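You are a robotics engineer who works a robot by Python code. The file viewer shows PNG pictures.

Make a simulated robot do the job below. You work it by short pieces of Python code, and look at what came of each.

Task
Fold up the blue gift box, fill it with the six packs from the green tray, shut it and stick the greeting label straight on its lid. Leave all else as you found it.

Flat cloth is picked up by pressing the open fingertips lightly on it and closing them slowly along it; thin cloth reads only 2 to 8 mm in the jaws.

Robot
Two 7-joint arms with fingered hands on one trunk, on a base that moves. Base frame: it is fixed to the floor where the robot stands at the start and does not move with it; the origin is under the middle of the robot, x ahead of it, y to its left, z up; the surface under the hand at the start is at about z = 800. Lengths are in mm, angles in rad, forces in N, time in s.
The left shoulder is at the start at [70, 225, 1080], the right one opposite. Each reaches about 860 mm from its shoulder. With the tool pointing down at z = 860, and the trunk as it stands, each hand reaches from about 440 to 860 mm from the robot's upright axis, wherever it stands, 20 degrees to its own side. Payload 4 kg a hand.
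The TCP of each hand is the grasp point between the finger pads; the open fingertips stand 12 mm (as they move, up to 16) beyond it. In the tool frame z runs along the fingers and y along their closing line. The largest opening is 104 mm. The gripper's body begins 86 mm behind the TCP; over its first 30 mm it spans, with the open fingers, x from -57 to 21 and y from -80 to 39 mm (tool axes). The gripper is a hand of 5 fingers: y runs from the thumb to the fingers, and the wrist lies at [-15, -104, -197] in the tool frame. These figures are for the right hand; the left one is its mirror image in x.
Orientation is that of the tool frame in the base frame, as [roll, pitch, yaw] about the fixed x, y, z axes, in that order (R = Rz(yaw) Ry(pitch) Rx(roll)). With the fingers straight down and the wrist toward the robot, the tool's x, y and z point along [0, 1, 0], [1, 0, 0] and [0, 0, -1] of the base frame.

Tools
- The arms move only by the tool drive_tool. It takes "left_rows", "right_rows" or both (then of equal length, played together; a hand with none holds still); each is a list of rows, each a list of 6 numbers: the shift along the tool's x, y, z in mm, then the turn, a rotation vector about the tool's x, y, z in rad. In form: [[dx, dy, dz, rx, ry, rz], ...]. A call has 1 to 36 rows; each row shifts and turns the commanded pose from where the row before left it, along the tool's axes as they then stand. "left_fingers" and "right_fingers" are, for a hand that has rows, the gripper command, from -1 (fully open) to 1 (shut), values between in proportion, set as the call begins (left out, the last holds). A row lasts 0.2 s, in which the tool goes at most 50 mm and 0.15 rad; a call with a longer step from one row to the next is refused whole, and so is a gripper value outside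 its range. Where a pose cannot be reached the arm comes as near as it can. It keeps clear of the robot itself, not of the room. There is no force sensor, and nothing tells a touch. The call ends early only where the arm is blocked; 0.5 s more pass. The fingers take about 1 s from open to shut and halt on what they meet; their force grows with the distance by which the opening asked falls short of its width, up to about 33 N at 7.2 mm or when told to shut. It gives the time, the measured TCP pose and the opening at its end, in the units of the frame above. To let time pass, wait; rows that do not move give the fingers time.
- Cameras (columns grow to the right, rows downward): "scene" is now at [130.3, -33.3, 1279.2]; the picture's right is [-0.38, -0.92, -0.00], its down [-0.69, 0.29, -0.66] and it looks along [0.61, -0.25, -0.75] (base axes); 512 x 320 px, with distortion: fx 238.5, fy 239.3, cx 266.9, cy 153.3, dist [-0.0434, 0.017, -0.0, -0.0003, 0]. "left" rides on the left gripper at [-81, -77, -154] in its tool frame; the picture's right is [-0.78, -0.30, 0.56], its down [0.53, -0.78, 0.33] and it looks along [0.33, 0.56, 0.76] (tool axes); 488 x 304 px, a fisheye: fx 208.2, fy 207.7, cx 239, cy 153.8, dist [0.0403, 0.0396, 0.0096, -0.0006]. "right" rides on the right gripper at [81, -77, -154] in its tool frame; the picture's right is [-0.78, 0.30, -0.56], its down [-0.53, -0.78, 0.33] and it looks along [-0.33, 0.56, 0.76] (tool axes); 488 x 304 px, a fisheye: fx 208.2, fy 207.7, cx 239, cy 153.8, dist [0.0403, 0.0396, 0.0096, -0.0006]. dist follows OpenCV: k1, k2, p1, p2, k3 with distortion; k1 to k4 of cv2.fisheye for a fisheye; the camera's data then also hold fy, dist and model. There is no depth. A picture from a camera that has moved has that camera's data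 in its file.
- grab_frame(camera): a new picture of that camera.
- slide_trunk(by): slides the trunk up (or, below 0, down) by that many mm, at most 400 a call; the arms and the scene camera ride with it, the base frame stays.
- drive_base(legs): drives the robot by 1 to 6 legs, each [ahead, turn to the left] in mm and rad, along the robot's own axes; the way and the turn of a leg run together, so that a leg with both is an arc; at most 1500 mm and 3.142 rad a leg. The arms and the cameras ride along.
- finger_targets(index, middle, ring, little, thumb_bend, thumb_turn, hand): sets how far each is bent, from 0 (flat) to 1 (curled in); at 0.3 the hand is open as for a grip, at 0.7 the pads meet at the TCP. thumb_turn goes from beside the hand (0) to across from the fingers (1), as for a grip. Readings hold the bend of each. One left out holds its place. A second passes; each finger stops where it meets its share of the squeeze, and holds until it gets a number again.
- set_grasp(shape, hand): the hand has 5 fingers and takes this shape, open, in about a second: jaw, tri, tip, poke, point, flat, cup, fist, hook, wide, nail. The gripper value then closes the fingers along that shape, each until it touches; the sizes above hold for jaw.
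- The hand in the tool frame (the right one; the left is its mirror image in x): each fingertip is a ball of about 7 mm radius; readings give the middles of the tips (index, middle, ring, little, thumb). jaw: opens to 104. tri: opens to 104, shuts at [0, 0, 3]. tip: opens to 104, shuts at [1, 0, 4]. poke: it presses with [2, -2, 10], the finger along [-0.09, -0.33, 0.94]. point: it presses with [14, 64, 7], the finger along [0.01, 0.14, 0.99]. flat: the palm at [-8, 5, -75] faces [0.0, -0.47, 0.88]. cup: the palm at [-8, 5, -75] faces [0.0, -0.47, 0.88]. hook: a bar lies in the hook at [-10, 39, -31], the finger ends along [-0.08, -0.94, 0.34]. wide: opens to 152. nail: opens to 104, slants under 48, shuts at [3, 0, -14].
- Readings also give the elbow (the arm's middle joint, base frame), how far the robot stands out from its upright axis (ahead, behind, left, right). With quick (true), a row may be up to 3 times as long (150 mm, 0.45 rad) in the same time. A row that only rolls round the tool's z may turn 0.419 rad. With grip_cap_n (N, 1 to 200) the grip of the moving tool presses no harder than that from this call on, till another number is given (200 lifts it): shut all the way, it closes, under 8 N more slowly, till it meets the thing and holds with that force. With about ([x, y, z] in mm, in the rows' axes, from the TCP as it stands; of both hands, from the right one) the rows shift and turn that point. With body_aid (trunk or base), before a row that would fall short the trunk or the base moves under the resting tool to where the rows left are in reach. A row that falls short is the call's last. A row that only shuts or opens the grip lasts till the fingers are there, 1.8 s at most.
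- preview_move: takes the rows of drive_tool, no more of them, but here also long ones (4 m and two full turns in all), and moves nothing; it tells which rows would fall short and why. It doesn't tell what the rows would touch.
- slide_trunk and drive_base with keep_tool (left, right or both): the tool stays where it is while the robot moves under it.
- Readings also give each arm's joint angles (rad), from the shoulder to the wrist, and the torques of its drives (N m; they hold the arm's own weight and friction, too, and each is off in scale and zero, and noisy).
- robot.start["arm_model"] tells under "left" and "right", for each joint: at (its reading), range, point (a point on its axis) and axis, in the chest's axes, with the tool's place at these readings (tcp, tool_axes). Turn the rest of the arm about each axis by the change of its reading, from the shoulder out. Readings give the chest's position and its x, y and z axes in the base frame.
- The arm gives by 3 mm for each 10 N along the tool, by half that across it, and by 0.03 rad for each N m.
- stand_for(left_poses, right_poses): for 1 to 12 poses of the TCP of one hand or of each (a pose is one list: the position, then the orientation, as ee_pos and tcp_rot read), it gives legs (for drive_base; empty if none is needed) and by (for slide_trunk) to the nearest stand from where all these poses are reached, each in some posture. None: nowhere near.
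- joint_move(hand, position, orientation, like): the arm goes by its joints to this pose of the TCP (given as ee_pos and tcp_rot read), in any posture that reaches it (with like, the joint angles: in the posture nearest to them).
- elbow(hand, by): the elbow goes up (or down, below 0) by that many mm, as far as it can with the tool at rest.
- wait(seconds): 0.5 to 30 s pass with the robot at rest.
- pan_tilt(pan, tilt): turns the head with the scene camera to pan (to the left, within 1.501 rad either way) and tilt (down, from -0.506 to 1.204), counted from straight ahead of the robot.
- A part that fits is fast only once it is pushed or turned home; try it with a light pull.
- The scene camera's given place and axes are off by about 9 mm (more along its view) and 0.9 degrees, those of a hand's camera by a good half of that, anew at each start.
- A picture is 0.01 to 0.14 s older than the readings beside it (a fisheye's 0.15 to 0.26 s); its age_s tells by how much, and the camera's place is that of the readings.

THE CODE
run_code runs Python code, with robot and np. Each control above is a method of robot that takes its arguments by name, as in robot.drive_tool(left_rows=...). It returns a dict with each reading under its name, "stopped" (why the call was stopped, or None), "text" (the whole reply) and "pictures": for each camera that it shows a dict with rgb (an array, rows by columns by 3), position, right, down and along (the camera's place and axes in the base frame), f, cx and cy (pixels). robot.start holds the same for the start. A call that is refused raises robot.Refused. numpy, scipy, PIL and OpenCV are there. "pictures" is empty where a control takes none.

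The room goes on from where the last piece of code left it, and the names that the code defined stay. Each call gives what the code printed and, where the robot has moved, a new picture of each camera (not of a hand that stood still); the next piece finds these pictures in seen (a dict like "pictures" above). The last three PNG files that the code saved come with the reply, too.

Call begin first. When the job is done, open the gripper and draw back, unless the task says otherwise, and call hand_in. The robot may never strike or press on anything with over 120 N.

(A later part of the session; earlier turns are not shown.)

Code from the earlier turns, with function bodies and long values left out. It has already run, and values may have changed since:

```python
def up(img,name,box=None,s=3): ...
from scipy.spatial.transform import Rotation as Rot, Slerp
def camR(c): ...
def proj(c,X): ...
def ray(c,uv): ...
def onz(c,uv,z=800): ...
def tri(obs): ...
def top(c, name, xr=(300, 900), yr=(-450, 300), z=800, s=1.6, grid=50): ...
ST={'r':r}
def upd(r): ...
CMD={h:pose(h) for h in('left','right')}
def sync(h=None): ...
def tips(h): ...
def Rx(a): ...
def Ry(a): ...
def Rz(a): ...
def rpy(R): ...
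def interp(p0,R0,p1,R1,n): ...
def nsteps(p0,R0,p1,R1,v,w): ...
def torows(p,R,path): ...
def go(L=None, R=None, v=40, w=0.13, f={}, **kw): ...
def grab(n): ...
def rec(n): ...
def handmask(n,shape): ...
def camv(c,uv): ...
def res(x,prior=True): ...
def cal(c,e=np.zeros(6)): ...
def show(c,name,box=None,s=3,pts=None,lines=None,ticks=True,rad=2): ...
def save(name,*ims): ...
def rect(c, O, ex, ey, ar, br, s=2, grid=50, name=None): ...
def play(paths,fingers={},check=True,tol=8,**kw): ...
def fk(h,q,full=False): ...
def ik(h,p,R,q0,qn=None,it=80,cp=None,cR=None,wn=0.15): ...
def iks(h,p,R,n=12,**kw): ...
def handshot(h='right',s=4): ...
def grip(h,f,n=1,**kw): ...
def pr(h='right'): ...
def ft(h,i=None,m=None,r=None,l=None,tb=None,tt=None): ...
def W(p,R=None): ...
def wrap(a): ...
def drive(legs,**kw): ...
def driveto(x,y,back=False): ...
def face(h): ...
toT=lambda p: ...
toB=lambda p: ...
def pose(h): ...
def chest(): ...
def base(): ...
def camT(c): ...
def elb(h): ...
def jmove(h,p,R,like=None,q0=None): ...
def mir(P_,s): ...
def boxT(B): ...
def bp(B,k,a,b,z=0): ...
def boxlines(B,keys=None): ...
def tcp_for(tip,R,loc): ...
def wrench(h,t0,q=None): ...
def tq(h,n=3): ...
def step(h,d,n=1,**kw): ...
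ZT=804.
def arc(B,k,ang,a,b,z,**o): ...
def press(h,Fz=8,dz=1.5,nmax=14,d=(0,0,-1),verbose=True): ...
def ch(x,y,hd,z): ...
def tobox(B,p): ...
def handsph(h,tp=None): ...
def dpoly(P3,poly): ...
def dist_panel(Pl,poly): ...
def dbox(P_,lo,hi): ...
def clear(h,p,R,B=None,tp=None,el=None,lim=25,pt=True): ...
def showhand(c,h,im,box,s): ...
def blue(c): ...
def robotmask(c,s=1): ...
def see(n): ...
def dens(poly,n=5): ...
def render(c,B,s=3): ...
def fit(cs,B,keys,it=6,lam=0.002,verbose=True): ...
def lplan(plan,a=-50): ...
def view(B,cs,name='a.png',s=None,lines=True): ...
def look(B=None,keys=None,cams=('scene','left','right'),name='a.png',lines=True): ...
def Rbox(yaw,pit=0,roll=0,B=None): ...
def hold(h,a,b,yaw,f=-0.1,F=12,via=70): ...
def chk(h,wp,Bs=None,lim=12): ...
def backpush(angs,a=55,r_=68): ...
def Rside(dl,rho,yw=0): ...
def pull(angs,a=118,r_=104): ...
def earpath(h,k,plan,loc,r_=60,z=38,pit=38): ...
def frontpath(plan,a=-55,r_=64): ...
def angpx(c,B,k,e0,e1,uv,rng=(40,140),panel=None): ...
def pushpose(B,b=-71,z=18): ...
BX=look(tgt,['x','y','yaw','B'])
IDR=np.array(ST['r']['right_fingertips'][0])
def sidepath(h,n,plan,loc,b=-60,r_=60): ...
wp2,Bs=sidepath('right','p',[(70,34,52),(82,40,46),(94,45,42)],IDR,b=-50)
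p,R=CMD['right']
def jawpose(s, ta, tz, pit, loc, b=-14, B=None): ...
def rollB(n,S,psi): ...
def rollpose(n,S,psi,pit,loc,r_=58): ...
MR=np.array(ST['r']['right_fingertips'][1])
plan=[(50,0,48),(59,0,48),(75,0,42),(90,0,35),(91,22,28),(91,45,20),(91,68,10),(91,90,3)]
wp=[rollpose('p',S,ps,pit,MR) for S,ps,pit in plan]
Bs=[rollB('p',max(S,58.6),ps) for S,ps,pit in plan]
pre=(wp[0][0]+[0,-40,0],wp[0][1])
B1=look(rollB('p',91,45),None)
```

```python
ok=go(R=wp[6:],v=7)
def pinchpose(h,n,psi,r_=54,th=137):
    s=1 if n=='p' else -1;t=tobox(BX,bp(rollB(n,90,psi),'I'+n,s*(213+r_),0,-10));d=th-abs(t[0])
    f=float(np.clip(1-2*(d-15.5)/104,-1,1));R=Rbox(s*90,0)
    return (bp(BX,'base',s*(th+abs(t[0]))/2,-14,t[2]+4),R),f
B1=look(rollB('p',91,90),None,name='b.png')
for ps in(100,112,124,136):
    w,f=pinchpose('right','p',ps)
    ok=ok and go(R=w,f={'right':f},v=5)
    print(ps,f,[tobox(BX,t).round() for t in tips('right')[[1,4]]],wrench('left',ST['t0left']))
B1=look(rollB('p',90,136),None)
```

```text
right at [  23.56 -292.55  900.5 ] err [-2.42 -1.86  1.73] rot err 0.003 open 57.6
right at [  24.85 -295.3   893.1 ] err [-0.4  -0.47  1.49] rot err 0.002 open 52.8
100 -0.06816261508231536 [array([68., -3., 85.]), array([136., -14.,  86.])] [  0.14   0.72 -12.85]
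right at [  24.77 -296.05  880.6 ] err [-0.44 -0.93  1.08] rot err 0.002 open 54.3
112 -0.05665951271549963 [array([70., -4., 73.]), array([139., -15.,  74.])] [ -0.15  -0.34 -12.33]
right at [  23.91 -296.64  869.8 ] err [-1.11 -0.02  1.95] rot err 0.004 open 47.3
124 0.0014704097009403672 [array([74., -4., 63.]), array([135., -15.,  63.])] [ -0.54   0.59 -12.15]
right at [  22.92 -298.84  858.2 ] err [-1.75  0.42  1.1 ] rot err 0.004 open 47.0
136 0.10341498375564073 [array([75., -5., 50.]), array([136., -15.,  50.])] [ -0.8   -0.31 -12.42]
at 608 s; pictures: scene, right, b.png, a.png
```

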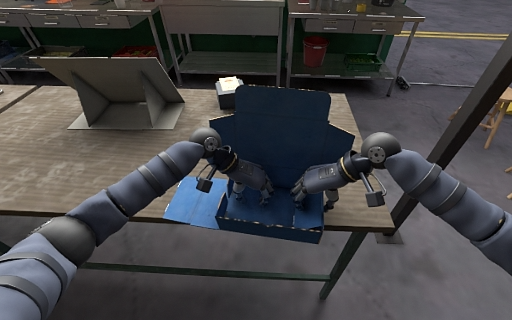

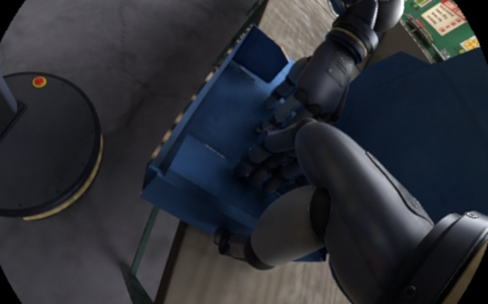

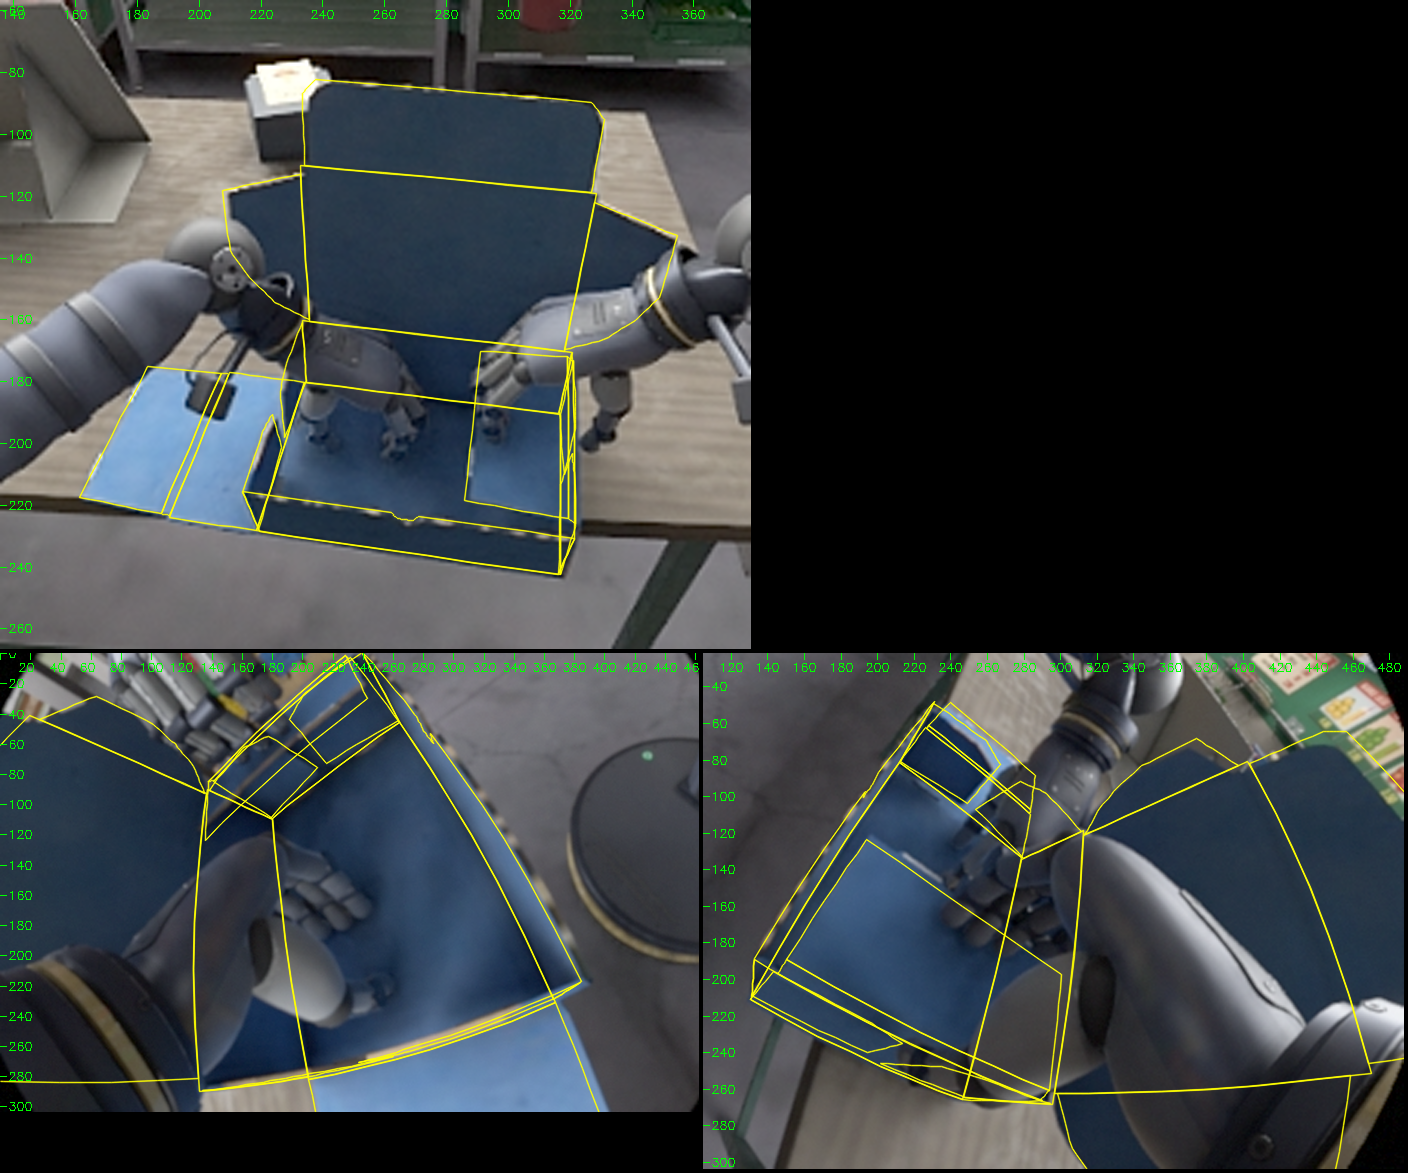

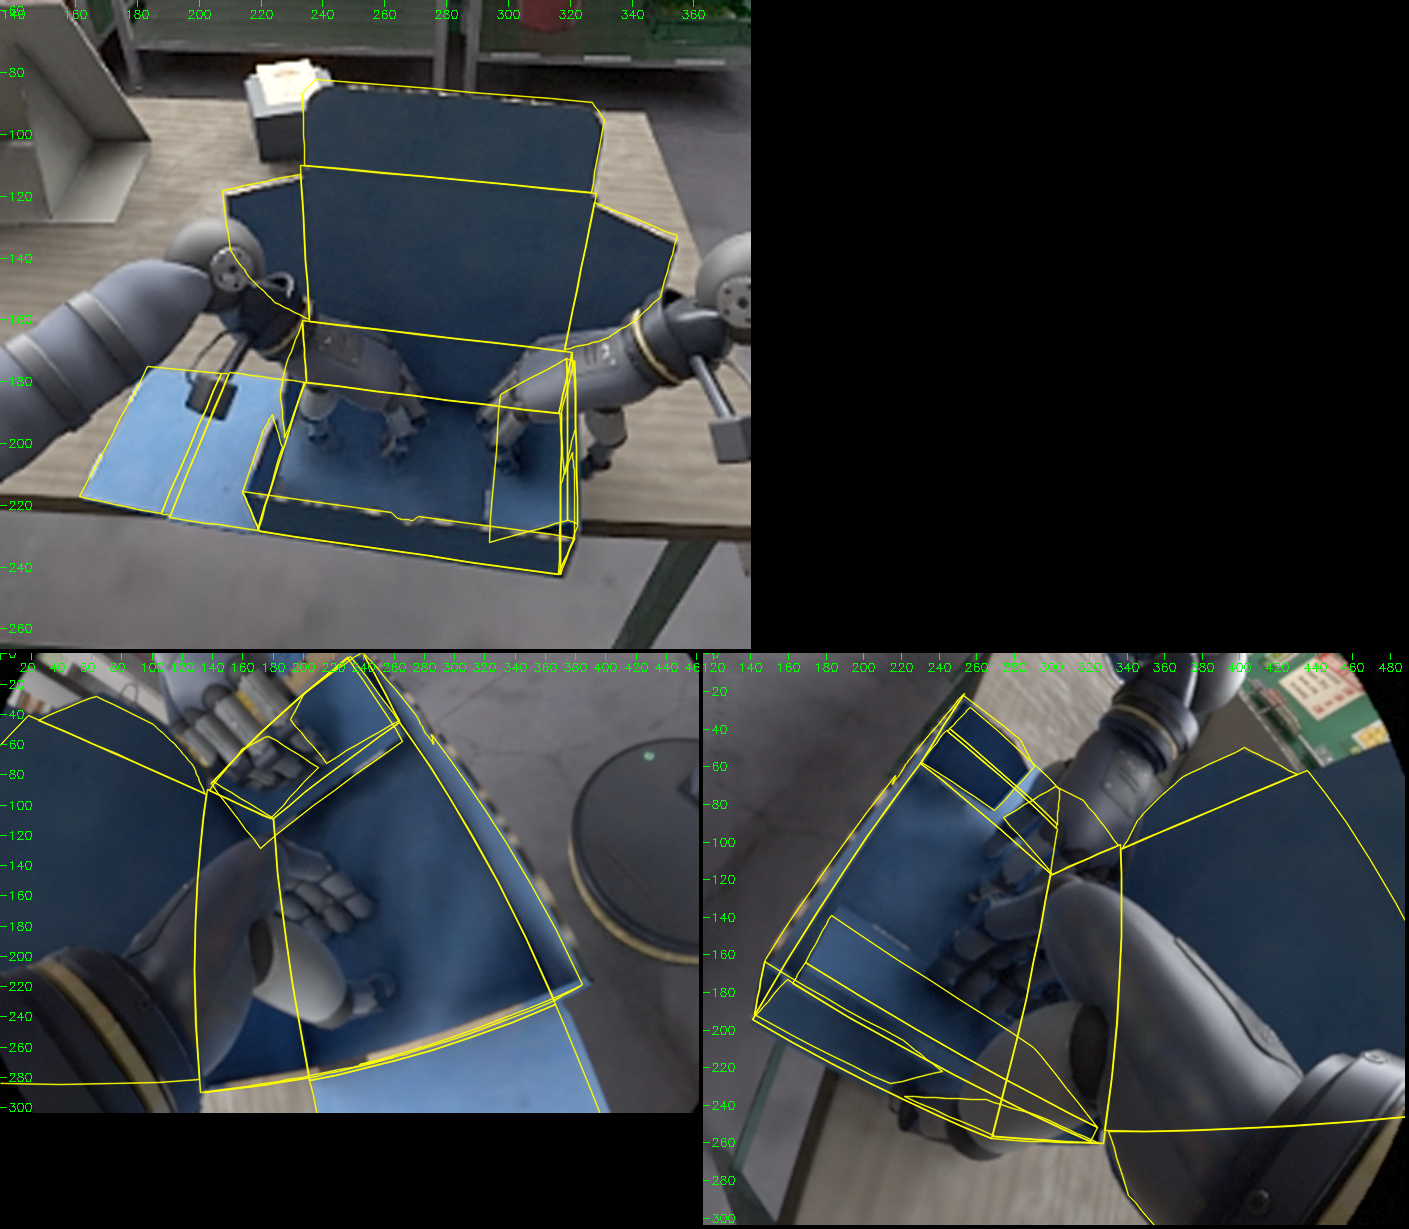

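```python
for ps in(146,156,166,174):
    w,f=pinchpose('right','p',ps)
    ok=ok and go(R=w,f={'right':f},v=4)
    print(ps,f,[tobox(BX,t).round() for t in tips('right')[[1,4]]],wrench('left',ST['t0left']))
B1=look(rollB('p',90,174),None,name='b.png')
w,f=pinchpose('right','p',180)
go(R=w,f={'right':1},v=2,grip_cap_n=25);grip('right',1,3);pr()
print([tobox(BX,t).round() for t in tips('right')])
B1=look(rollB('p',90,180),None)
```

```text
right at [  22.81 -301.81  852.1 ] err [-1.48  0.41  2.94] rot err 0.006 open 40.6
146 0.21851479691009523 [array([81., -5., 44.]), array([135., -15.,  46.])] [ -0.25  -0.08 -12.57]
right at [  23.22 -306.09  848.4 ] err [-0.61 -0.29  6.  ] rot err 0.008 open 35.2
156 0.35722280560788966 [array([89., -4., 40.]), array([136., -14.,  42.])] [ -0.73  -0.42 -12.04]
OFF right [-0.1   2.21  8.8 ]
right at [  23.19 -307.67  845.8 ] err [-0.1   2.21  8.8 ] rot err 0.008 open 34.0
166 0.5152479069562966 [array([91., -4., 39.]), array([134., -14.,  41.])] [ -1.93   1.06 -11.49]
174 0.6523309183043746 [array([91., -4., 39.]), array([134., -14.,  41.])] [ -1.93   1.06 -11.49]
OFF right [ 0.07  3.9  10.8 ]
right at [  22.55 -312.27  842.8 ] err [ 0.07  3.9  10.8 ] rot err 0.025 open 32.7
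jaw 32.7 [0.58, 0.58, 0.6, 0.6, 0.58, 1.0] [[5.8, 22.6, 3.1], [-10.7, 24.0, 3.0], [-27.9, 22.2, -1.1], [-43.0, 22.8, -12.0], [-0.2, -16.4, -0.2]]
[array([ 97., -20.,  36.]), array([95., -4., 36.]), array([97., 13., 41.]), array([97., 28., 52.]), array([136., -14.,  39.])]
at 614 s; pictures: scene, right, b.png, a.png
```

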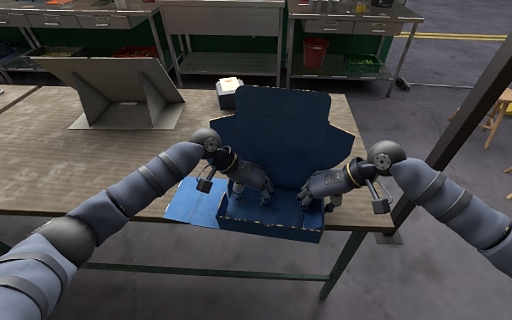

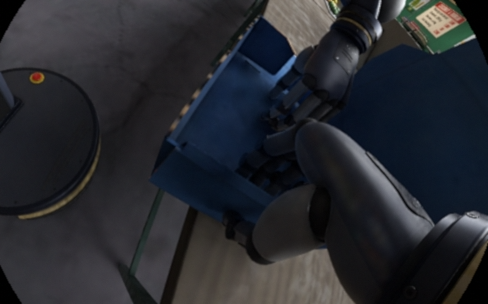

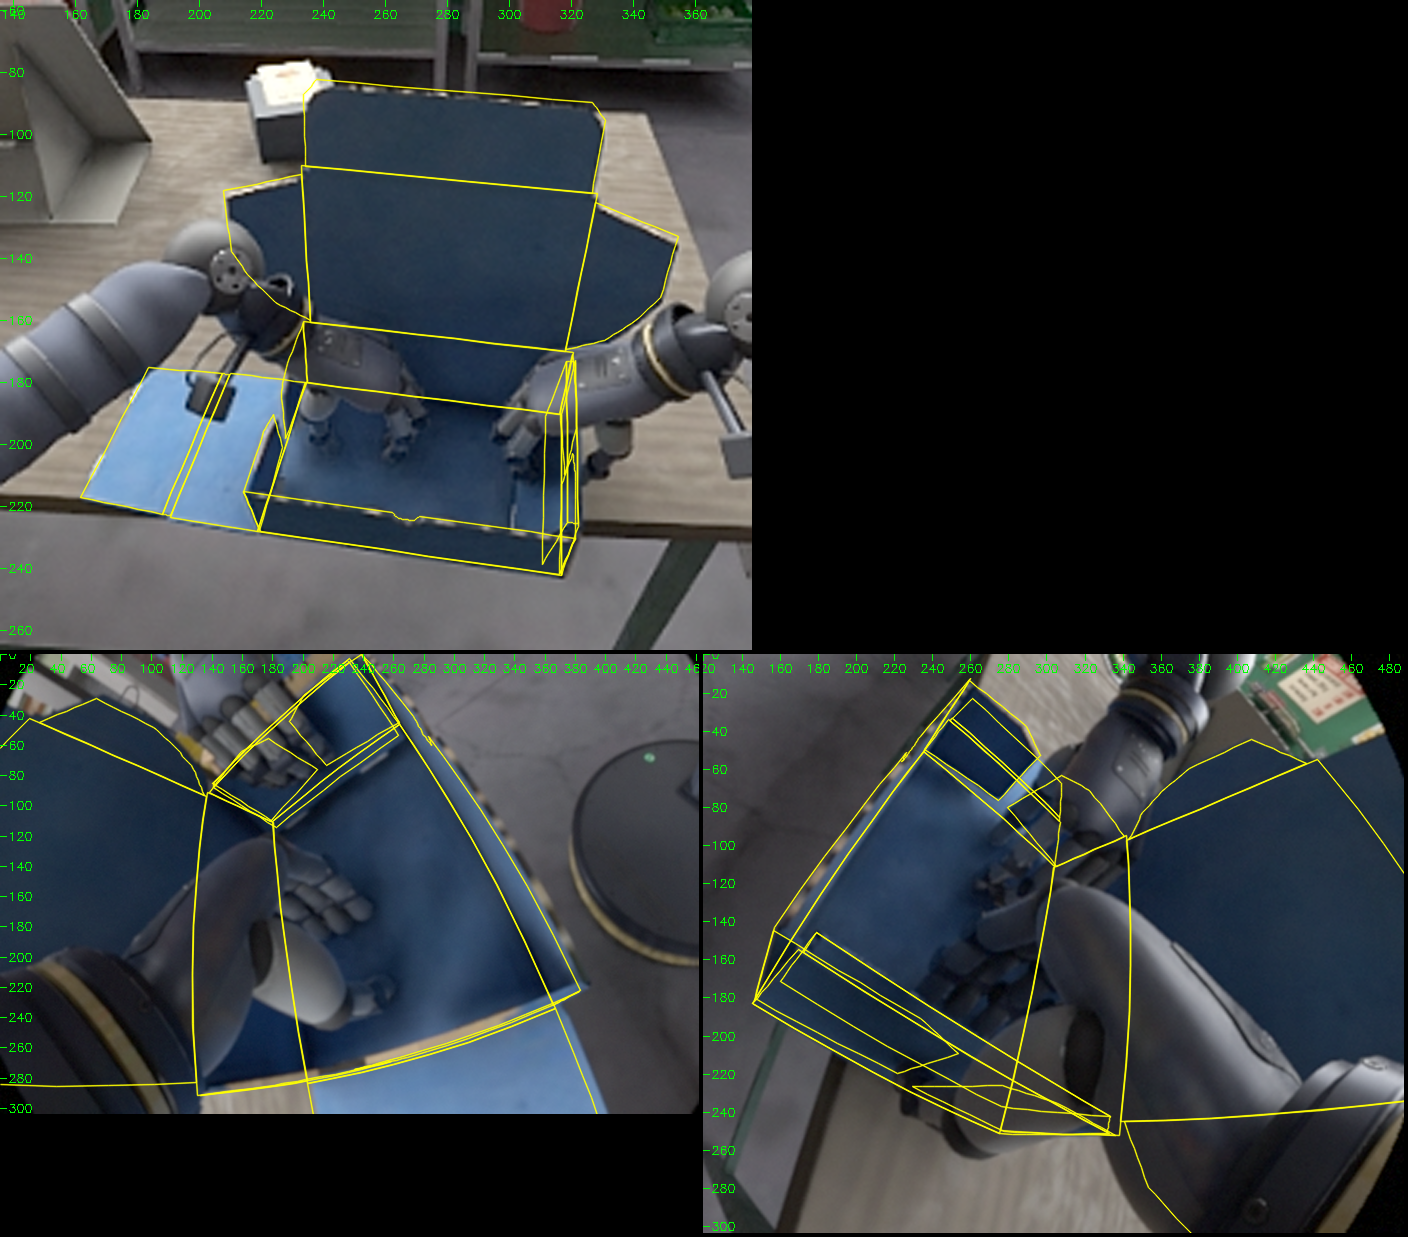

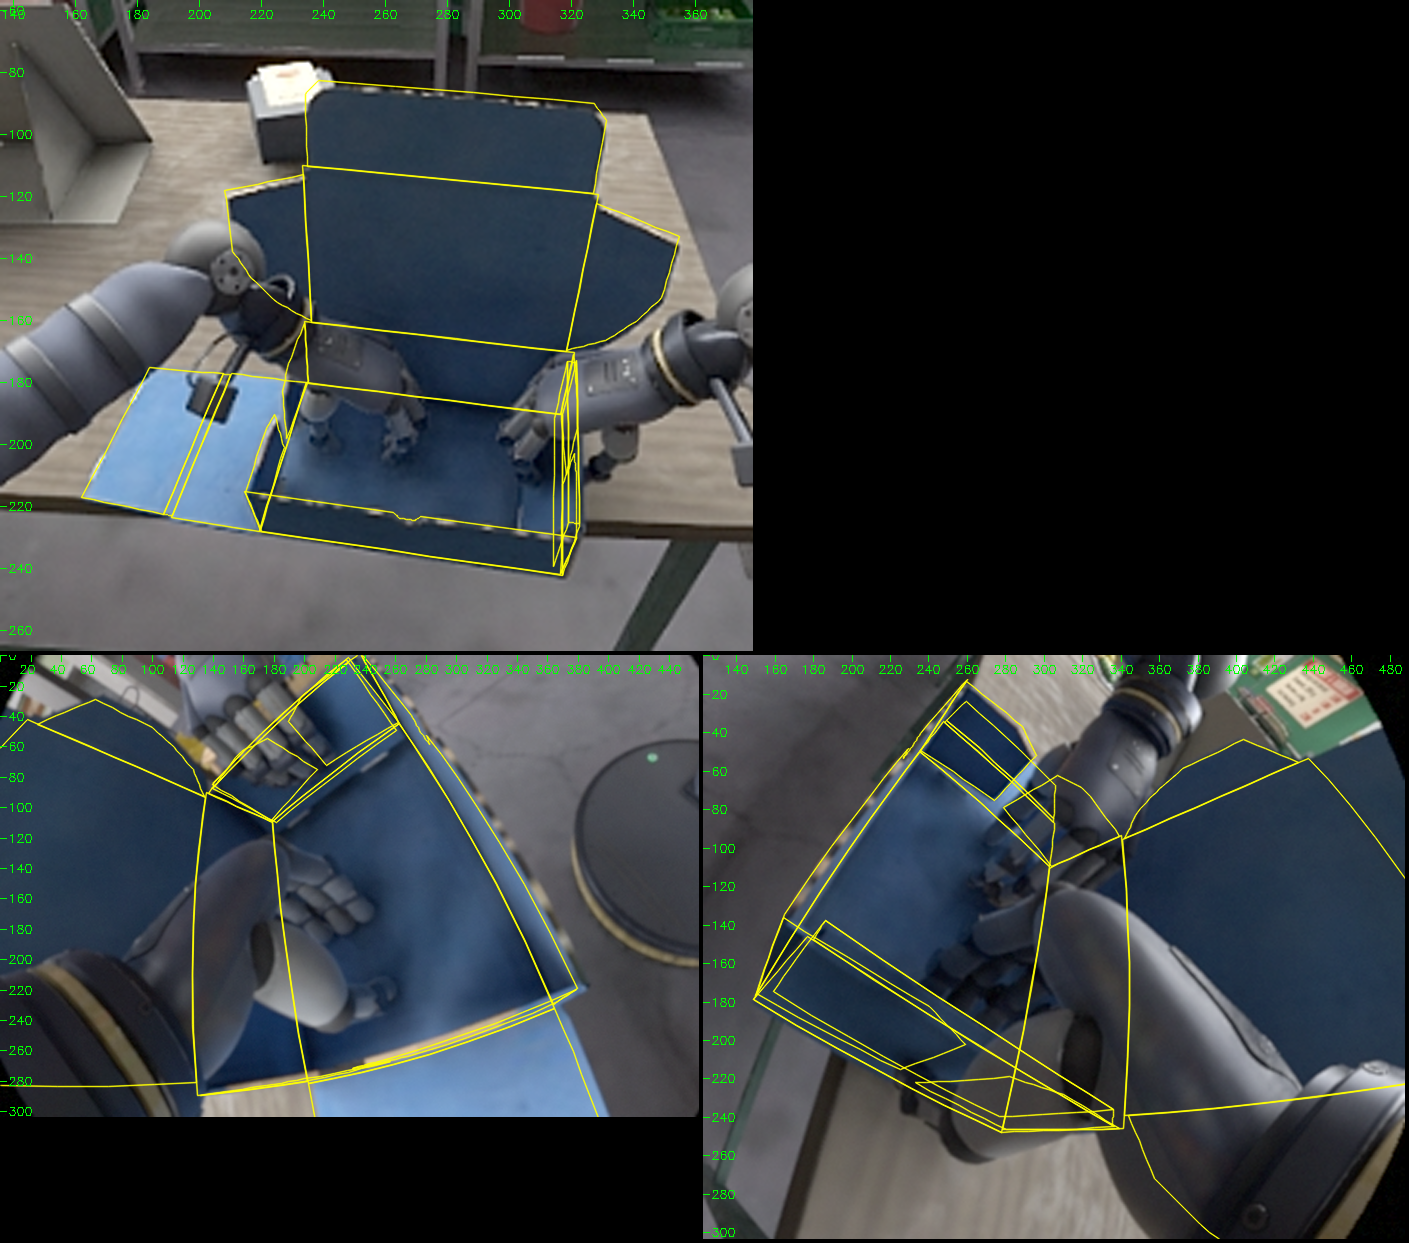

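```python
def play(paths,fingers={},check=True,tol=8,**kw):
    n=len(next(iter(paths.values())))
    for i in range(0,n,36):
        a={}
        for h,pa in paths.items(): a[h+'_rows']=torows(*CMD[h],pa[i:i+36])
        if check:
            pv=robot.preview_move(**a)
            if 'would fall short' in pv['text']:
                print('NOT MOVED:',[l for l in pv['text'].split('\n') if 'fall short' in l]); return False
        a.update(kw)
        for h in paths:
            if h in fingers and i==0: a[h+'_fingers']=fingers[h]
        r=upd(robot.drive_tool(**a))
        ex=[l for l in r['text'].split('\n') if not l.startswith(('t:','left_','right_','trunk travel','robot x','stands out','chest ','head pan')) and 'joints allow' not in l]
        if ex: print('TEXT:',ex)
        bad=False;big=bool(r.get('stopped'))
        for h,pa in paths.items():
            CMD[h]=pa[i:i+36][-1]; p,Q=pose(h);e=np.linalg.norm(p-CMD[h][0]);er=np.linalg.norm(Rot.from_matrix(Q.T@CMD[h][1]).as_rotvec())
            if e>tol or er>0.06: bad=True; print('OFF',h,p-CMD[h][0],er)
            if e>25 or er>0.15: big=True
        if big:
            print('SYNC');[sync(h) for h in paths]
        if bad or big: return False
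    return True
tA=np.array(ST['r']['right_joint torques']);print(tA)
for k in range(7):
    step('right',(0,0,3),tol=40) if k else play({'right':[CMD['right']]},{},check=False,tol=40)
    print(k,CMD['right'][0],pose('right')[0],wrench('right',tA),ST['r']['right_opening'],[tobox(BX,t).round() for t in tips('right')[[1,4]]])
    if ST['r']['right_opening']<20 or pose('right')[0][2]>852: break
```

```text
[-0.91  7.92 -5.28 -3.61 -2.1  -2.6  -0.12]
0 [  22.55 -312.27  842.8 ] [  22.48 -312.4   842.7 ] [-0.03  0.24  0.11] 32.7 [array([95., -4., 36.]), array([136., -14.,  39.])]
1 [  22.55 -312.27  845.8 ] [  22.72 -313.48  842.7 ] [-0.05 -0.81  6.42] 33.0 [array([96., -3., 36.]), array([135., -15.,  39.])]
2 [  22.55 -312.27  848.8 ] [  22.75 -313.57  843.  ] [ 0.67 -1.11 13.41] 33.0 [array([96., -3., 36.]), array([135., -15.,  39.])]
3 [  22.55 -312.27  851.8 ] [  21.64 -313.71  842.6 ] [-0.53 -2.01 16.93] 32.5 [array([96., -4., 36.]), array([136., -16.,  39.])]
4 [  22.55 -312.27  854.8 ] [  21.44 -314.09  843.  ] [-1.76 -4.2  24.51] 32.4 [array([96., -4., 36.]), array([136., -16.,  39.])]
5 [  22.55 -312.27  857.8 ] [  20.82 -315.12  843.6 ] [ 0.26 -4.12 27.42] 31.7 [array([97., -5., 36.]), array([136., -16.,  40.])]
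6 [  22.55 -312.27  860.8 ] [  20.73 -315.15  844.  ] [ 0.54 -3.82 32.12] 31.3 [array([97., -5., 37.]), array([136., -16.,  41.])]
at 618 s; pictures: scene, left
```

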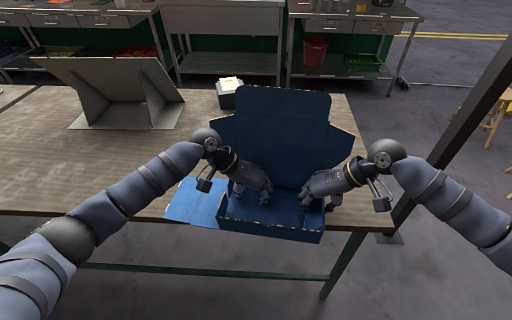

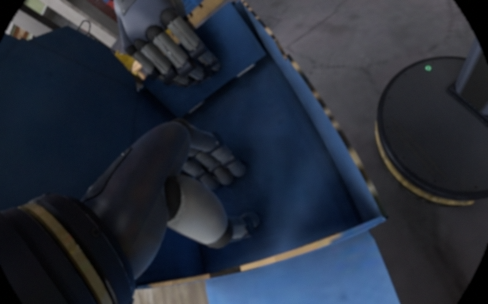

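```python
CMD['right']=(np.array([22.6,-318.4,841.2]),CMD['right'][1])
def gam(c,g=0.55):
    c=dict(c);c['rgb']=(255*(c['rgb']/255.)**g).astype(np.uint8);return c
cl,cr,cs=see('left'),see('right'),see('scene')
show(gam(cl),'a.png',(110,0,300,140),7)
save('b.png',show(gam(cr),None,(140,90,290,250),5),show(gam(cs),None,(275,165,345,250),9))
```

```text
at 618 s; pictures: a.png, b.png
```

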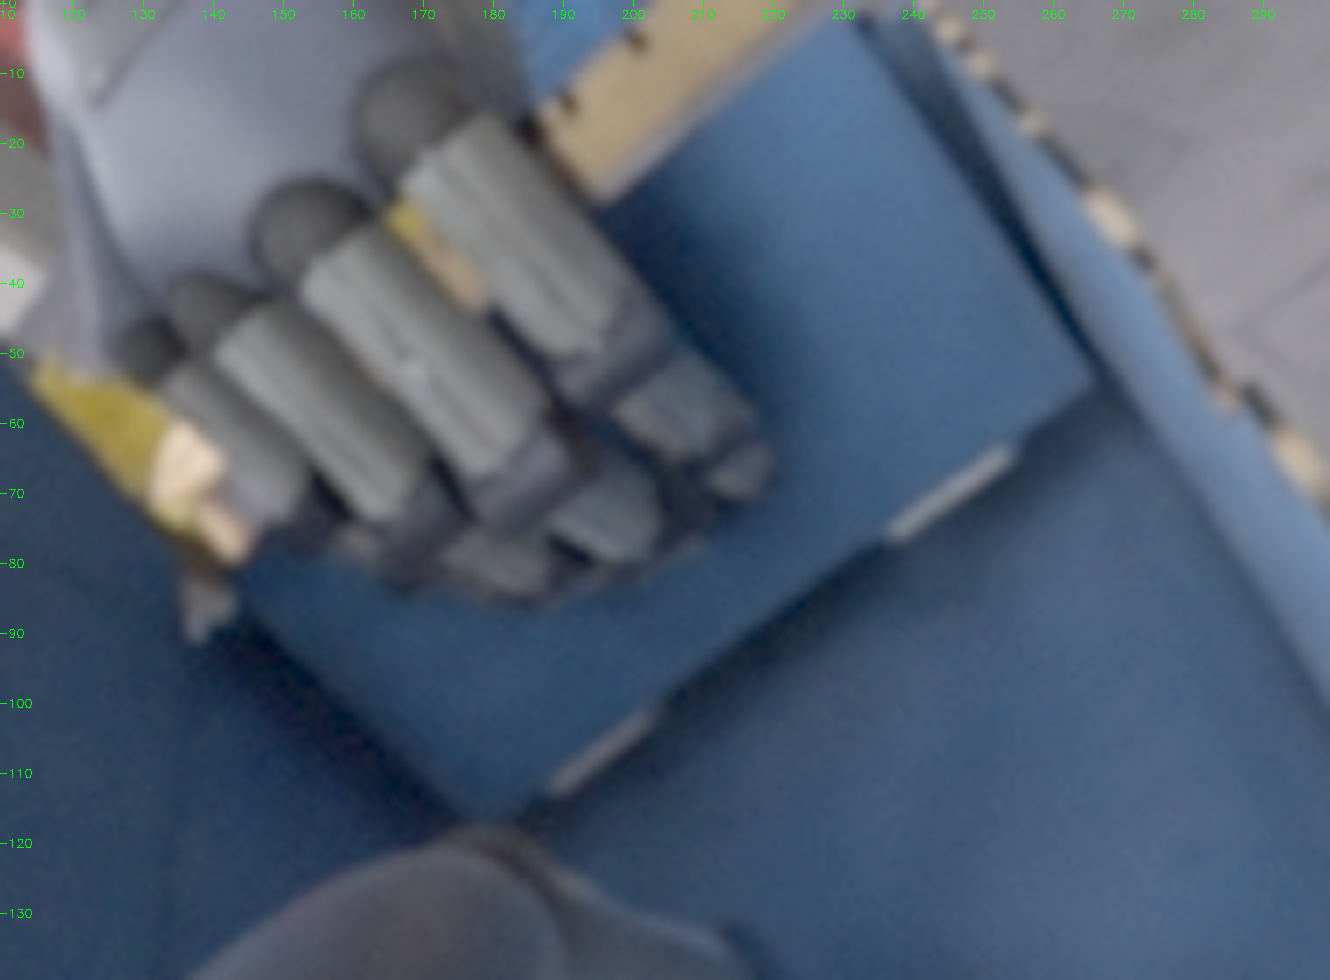

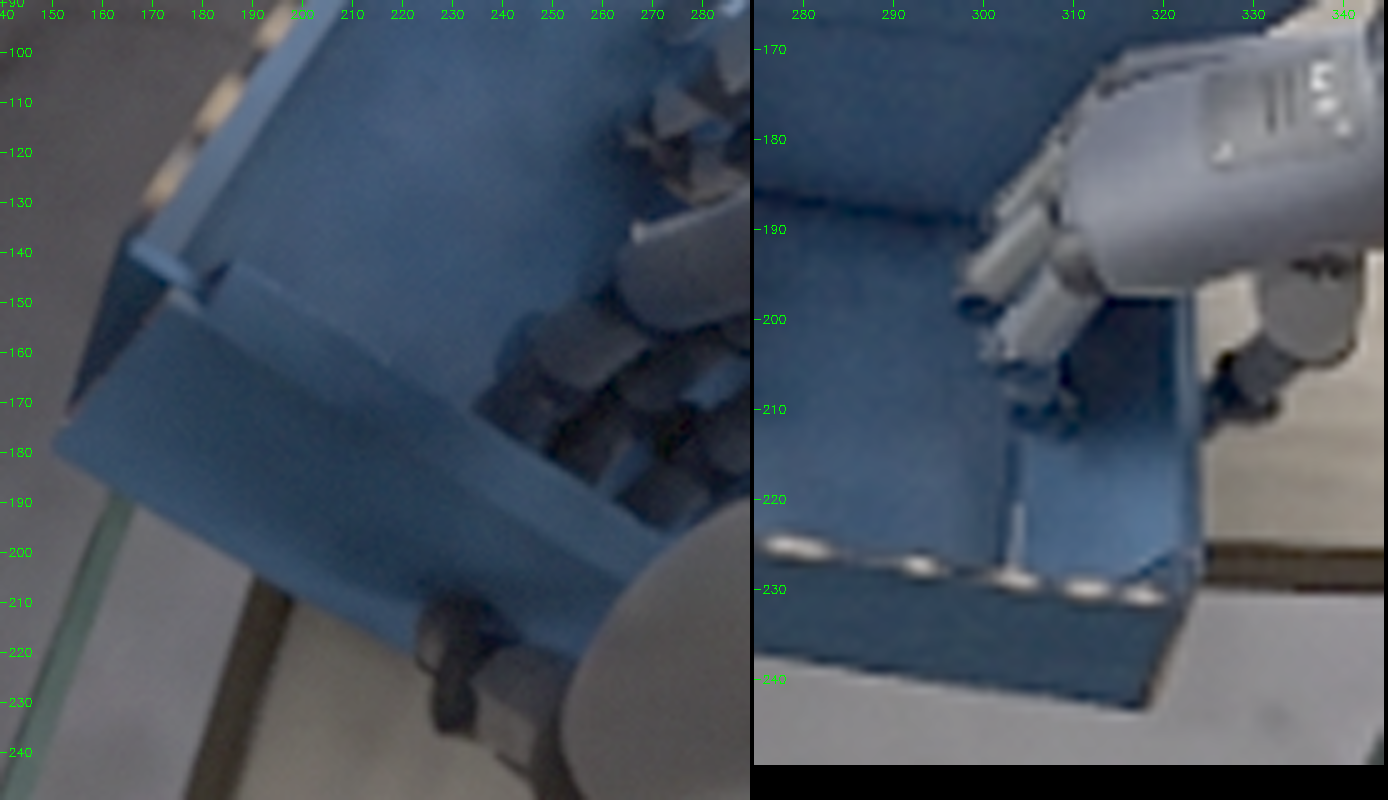

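```python
for obs in ([(cl,(236.8,76.3)),(cs,(304,221))],[(cl,(265.5,54)),(cr,(185.5,142))]):
    X,e=tri(obs);print(tobox(BX,X),e)
for z in(0,3,6): print(z,[tobox(BX,x).round(1) for x in onz(cl,[(236.8,76.3),(254,64),(203,101.5),(188.5,112.5),(265.5,54)],ZT+z)])
print(angpx(cs,BX,'F',(-125,-160),(125,-160),(292,227.5)))
for ps in(150,155,160): print(ps,tobox(BX,bp(rollB('p',90,ps),'Ip',290,-76,-3)),tobox(BX,bp(rollB('p',90,ps),'Ip',294,-30,-3)))
pr()
```

```text
[ 91.05 -31.98   7.78] [0.6, 0.6]
[ 83.87 -76.24  15.66] [3.2, 3.2]
0 [array([101., -30.,   0.]), array([101.1, -58.8,   0. ]), array([101.4,  32.1,   0. ]), array([102.3,  62.3,   0. ]), array([104.9, -78.8,   0. ])]
3 [array([ 97., -31.,   3.]), array([ 97.1, -59.2,   3. ]), array([97.3, 30. ,  3. ]), array([98.3, 59.7,  3. ]), array([100.8, -78.9,   3. ])]
6 [array([ 92.9, -32. ,   6. ]), array([ 93. , -59.7,   6. ]), array([93.3, 27.9,  6. ]), array([94.2, 57.1,  6. ]), array([ 96.7, -79. ,   6. ])]
(np.float64(82.0), np.float64(0.21244869356364468))
150 [ 78.17 -76.    14.89] [ 76.17 -30.    11.42]
155 [ 83.93 -76.    11.21] [ 82.24 -30.     7.59]
160 [ 89.97 -76.     8.06] [ 88.6 -30.    4.3]
jaw 31.3 [0.57, 0.57, 0.58, 0.6, 0.59, 1.0] [[4.8, 24.6, 4.0], [-11.0, 24.9, 3.4], [-28.1, 22.8, 0.1], [-43.0, 22.8, -12.0], [-0.2, -13.8, -0.9]]
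at 618 s; pictures: none, as the robot has not moved
```

```python
def rep(h='right',t=None): print(h,'cmd',CMD[h][0],'err',pose(h)[0]-CMD[h][0],'open',ST['r'][h+'_opening'],[tobox(BX,x).round(1) for x in tips(h)[[0,1,4]]],'' if t is None else wrench(h,t))
tB=np.array(ST['r']['right_joint torques'])
go(R=(CMD['right'][0]+[0,2,3],None),f={'right':1},v=3,grip_cap_n=200,tol=15);rep('right',tB)
for k in range(4):
    step('right',(0,0,1.5),2,tol=15);rep('right',tB)
cl=see('left');show(gam(cl),'a.png',(110,0,300,140),6)
```

```text
right at [  21.71 -313.27  845.3 ] err [-0.89  3.13  1.1 ] rot err 0.026 open 26.2
right cmd [  22.6 -316.4  844.2] err [-0.89  3.13  1.1 ] open 26.2 [array([ 98.1, -21.6,  37.3]), array([96.2, -4.2, 37.4]), array([133.8, -15.2,  40.3])] [-0.29  1.86  3.82]
right cmd [  22.6 -316.4  845.7] err [-0.99  3.1  -0.2 ] open 26.6 [array([ 98.1, -21.7,  37.4]), array([96.2, -4.3, 37.5]), array([133.9, -15.3,  40.5])] [0.01 2.41 5.9 ]
right cmd [  22.6 -316.4  847.2] err [-1.39  2.03 -0.6 ] open 26.1 [array([ 99.3, -21.9,  38.5]), array([97.3, -4.5, 38.6]), array([135. , -15.5,  41.6])] [1.35 1.87 9.48]
right cmd [  22.6 -316.4  848.7] err [-1.93  1.75 -2.2 ] open 26.1 [array([ 99.6, -22.4,  38.4]), array([97.7, -5. , 38.4]), array([135.7, -17.2,  42.1])] [ 1.17  1.28 11.3 ]
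right cmd [  22.6 -316.4  850.2] err [-1.9   1.66 -3.4 ] open 26.1 [array([ 99.7, -22.4,  38.7]), array([97.8, -5. , 38.7]), array([135.8, -17.1,  42.4])] [ 1.05  0.84 12.17]
at 622 s; pictures: scene, right, left, a.png
```

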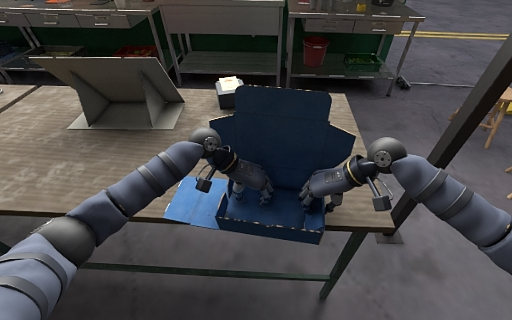

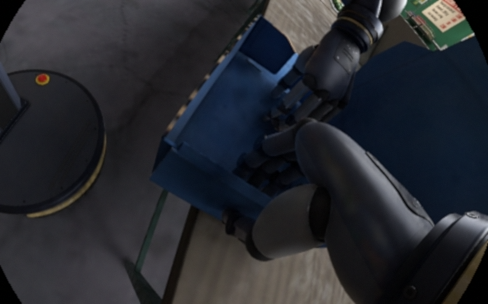

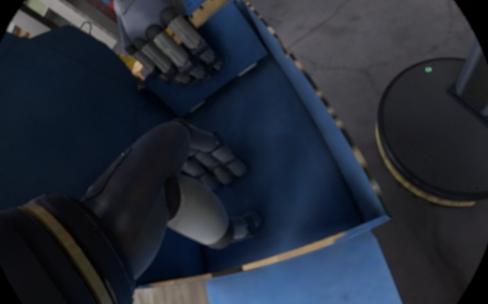

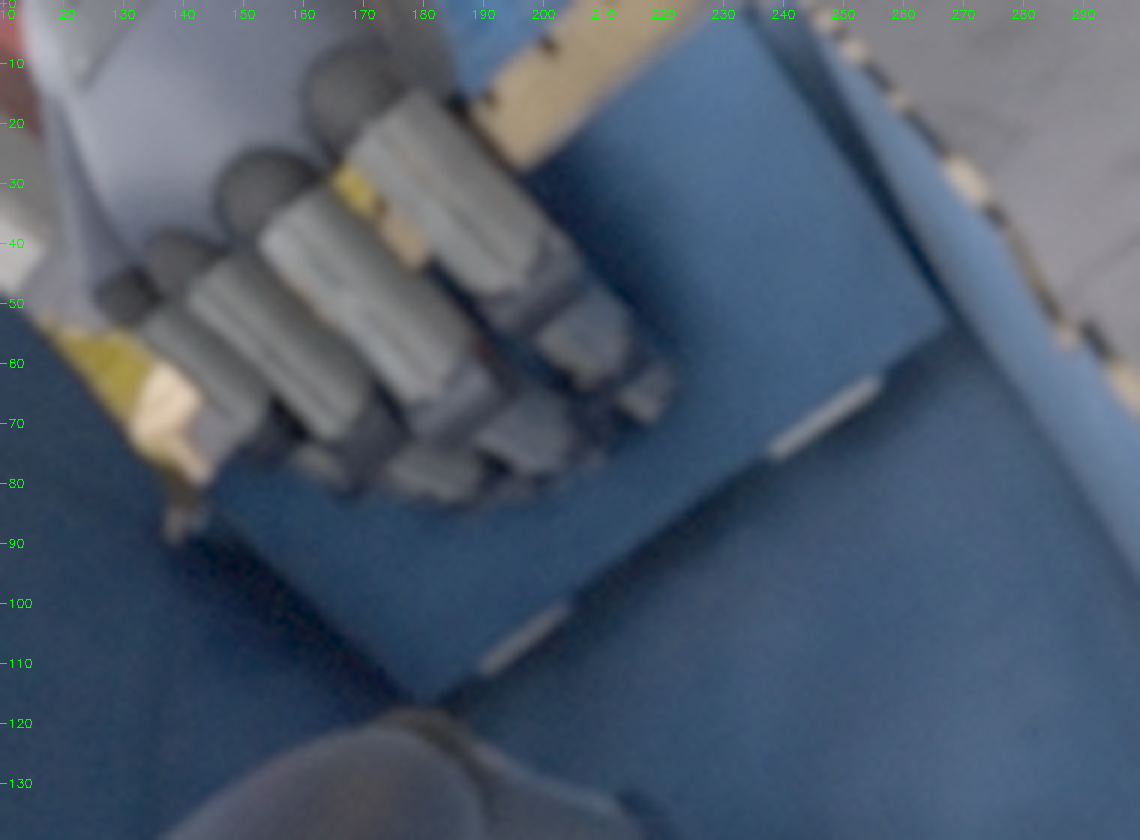

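```python
go(R=(CMD['right'][0]+[0,0,-5],None),v=3,tol=15)
w,f=pinchpose('right','p',140)
go(R=w,f={'right':f},v=3,tol=15,grip_cap_n=12);rep('right')
go(L=[(CMD['left'][0]+[0,0,110],None),((-60,-30,950),Rbox(-35,30))],v=25,tol=12)
sync('left')
upd(robot.set_grasp(shape='point',hand='left'));upd(robot.wait(seconds=1))
IDL=np.array(ST['r']['left_fingertips'][0]);print(ST['r']['left_joint angles'])
B1=look(rollB('p',90,140),['x','y','yaw','B'],lines=False)
```

```text
right at [  20.37 -316.    846.  ] err [-2.23  0.4   0.8 ] rot err 0.029 open 25.8
right at [  22.62 -300.19  854.8 ] err [-1.91  0.17  1.  ] rot err 0.027 open 45.3
right cmd [  24.53 -300.36  853.8 ] err [-1.91  0.17  1.  ] open 45.3 [array([ 78.4, -22. ,  46.2]), array([78.6, -4.8, 45.5]), array([139. , -16.5,  48.1])] 
left at [-61.26 -29.17 951.4 ] err [-1.26  0.83  1.4 ] rot err 0.003 open 39.0
[-0.106, 1.25, -0.248, 2.499, 0.71, -0.492, 0.419]
fit {'x': 54.5, 'y': -194.4, 'yaw': 263.7, 'B': 83.0} sens [11.2  6.9 22.8 12.2]
at 630 s; pictures: scene, right, left, a.png
```

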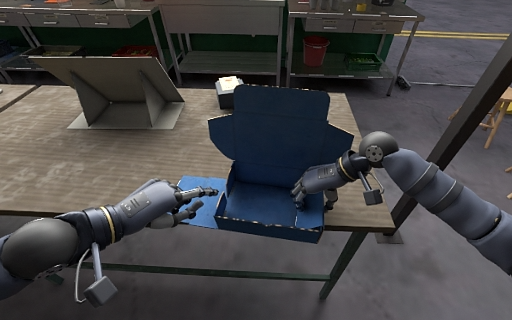

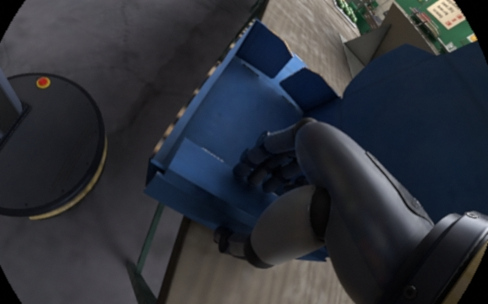

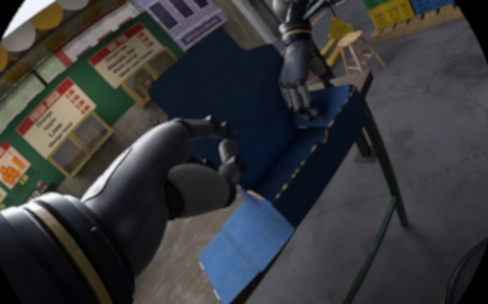

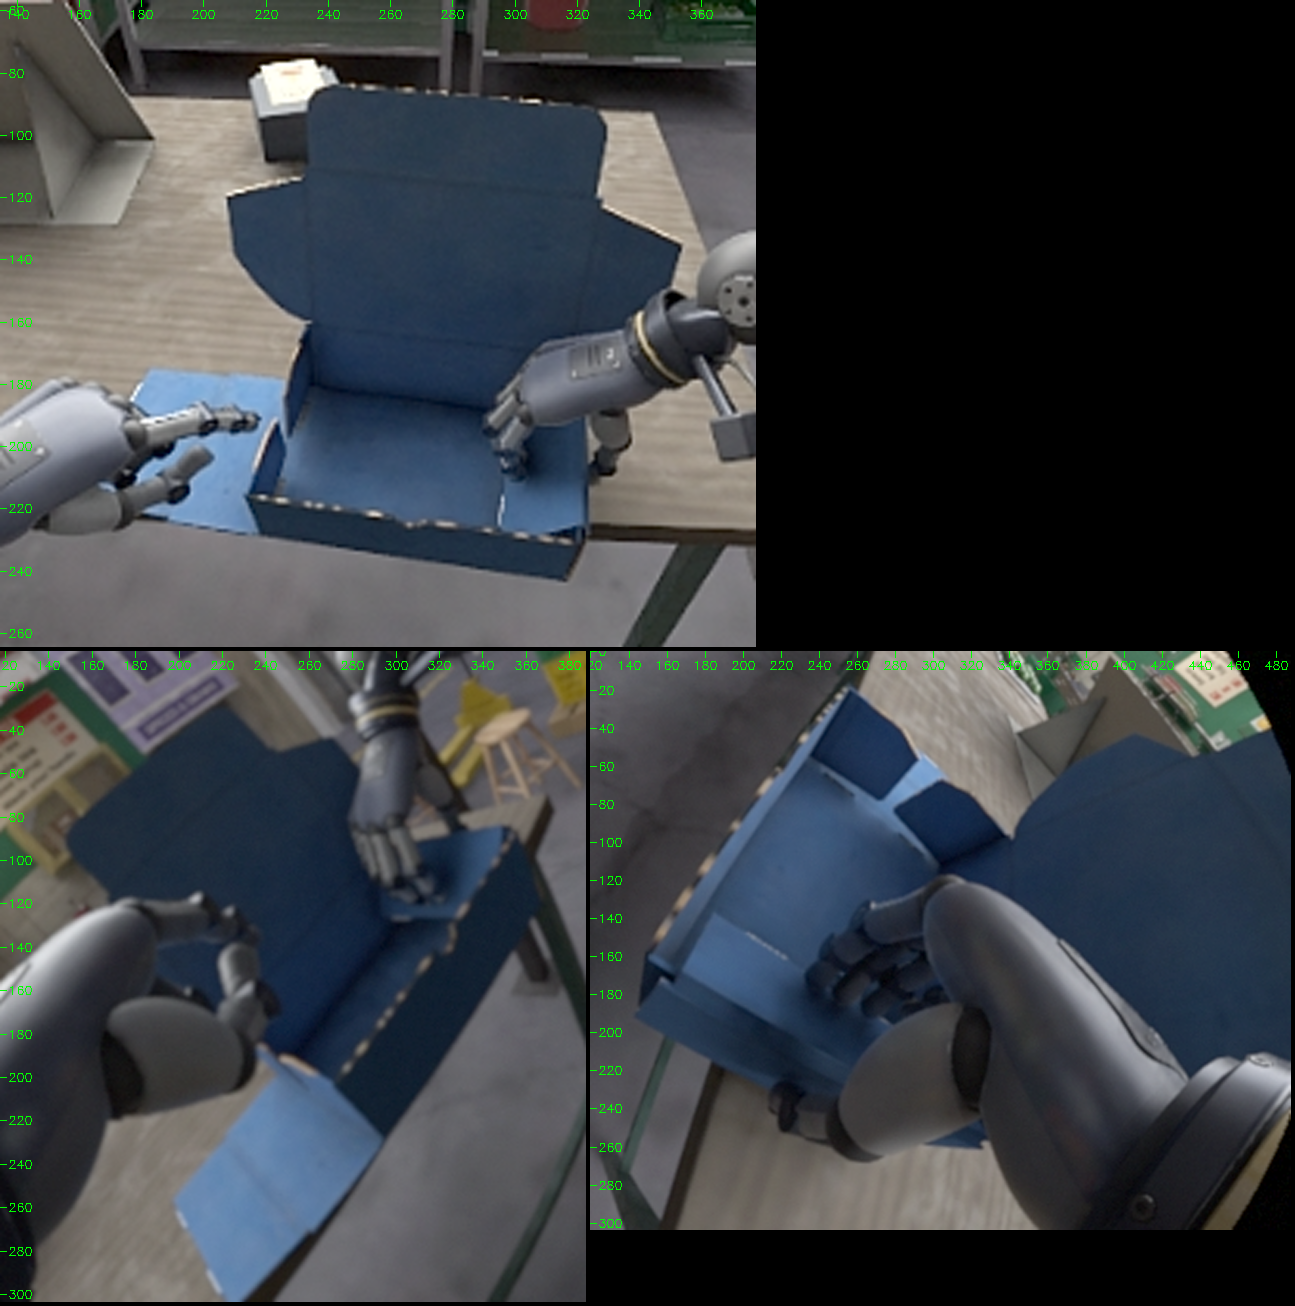

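```python
BX.update(x=53,y=-195.5,yaw=263.2)
R=Rbox(-40,35);f0=lambda b:(tcp_for(bp(BX,'base',60,b,62),R,IDL),R)
chk('left',[(f0(-130)[0]+[0,0,50],R),f0(-115),f0(-92)],[rollB('p',90,140)]*3)
ok=go(L=[(f0(-130)[0]+[0,0,50],R),f0(-115)],v=25)
c0=[see(n) for n in('left','right','scene')]
ok=ok and go(L=f0(-91),v=4)
c1=[see(n) for n in('left','right','scene')]
save('a.png',show(gam(c0[0]),None,(200,40,330,170),5),show(gam(c1[0]),None,(200,40,330,170),5))
save('b.png',show(gam(c0[1]),None,(130,100,250,220),5.5),show(gam(c1[1]),None,(130,100,250,220),5.5))
save('c.png',show(gam(c0[2]),None,(200,80,370,250),4),show(gam(c1[2]),None,(200,80,370,250),4))
```

```text
0 [-0.1   0.56 -0.71  2.42  0.16 -0.69  0.2 ] 0 []
1 [-0.11  0.56 -0.73  2.26  0.16 -0.52  0.18] 0 []
2 [-0.03  0.55 -0.75  2.21  0.21 -0.53  0.18] 0 ['F-idx -8']
left at [ -96.27 -193.5   829.3 ] err [-2.74  0.49 -0.25] rot err 0.005 open 96.0
left at [ -69.04 -197.71  829.8 ] err [ 0.66 -0.88  0.25] rot err 0.005 open 96.0
at 634 s; pictures: scene, left, a.png, b.png, c.png
```

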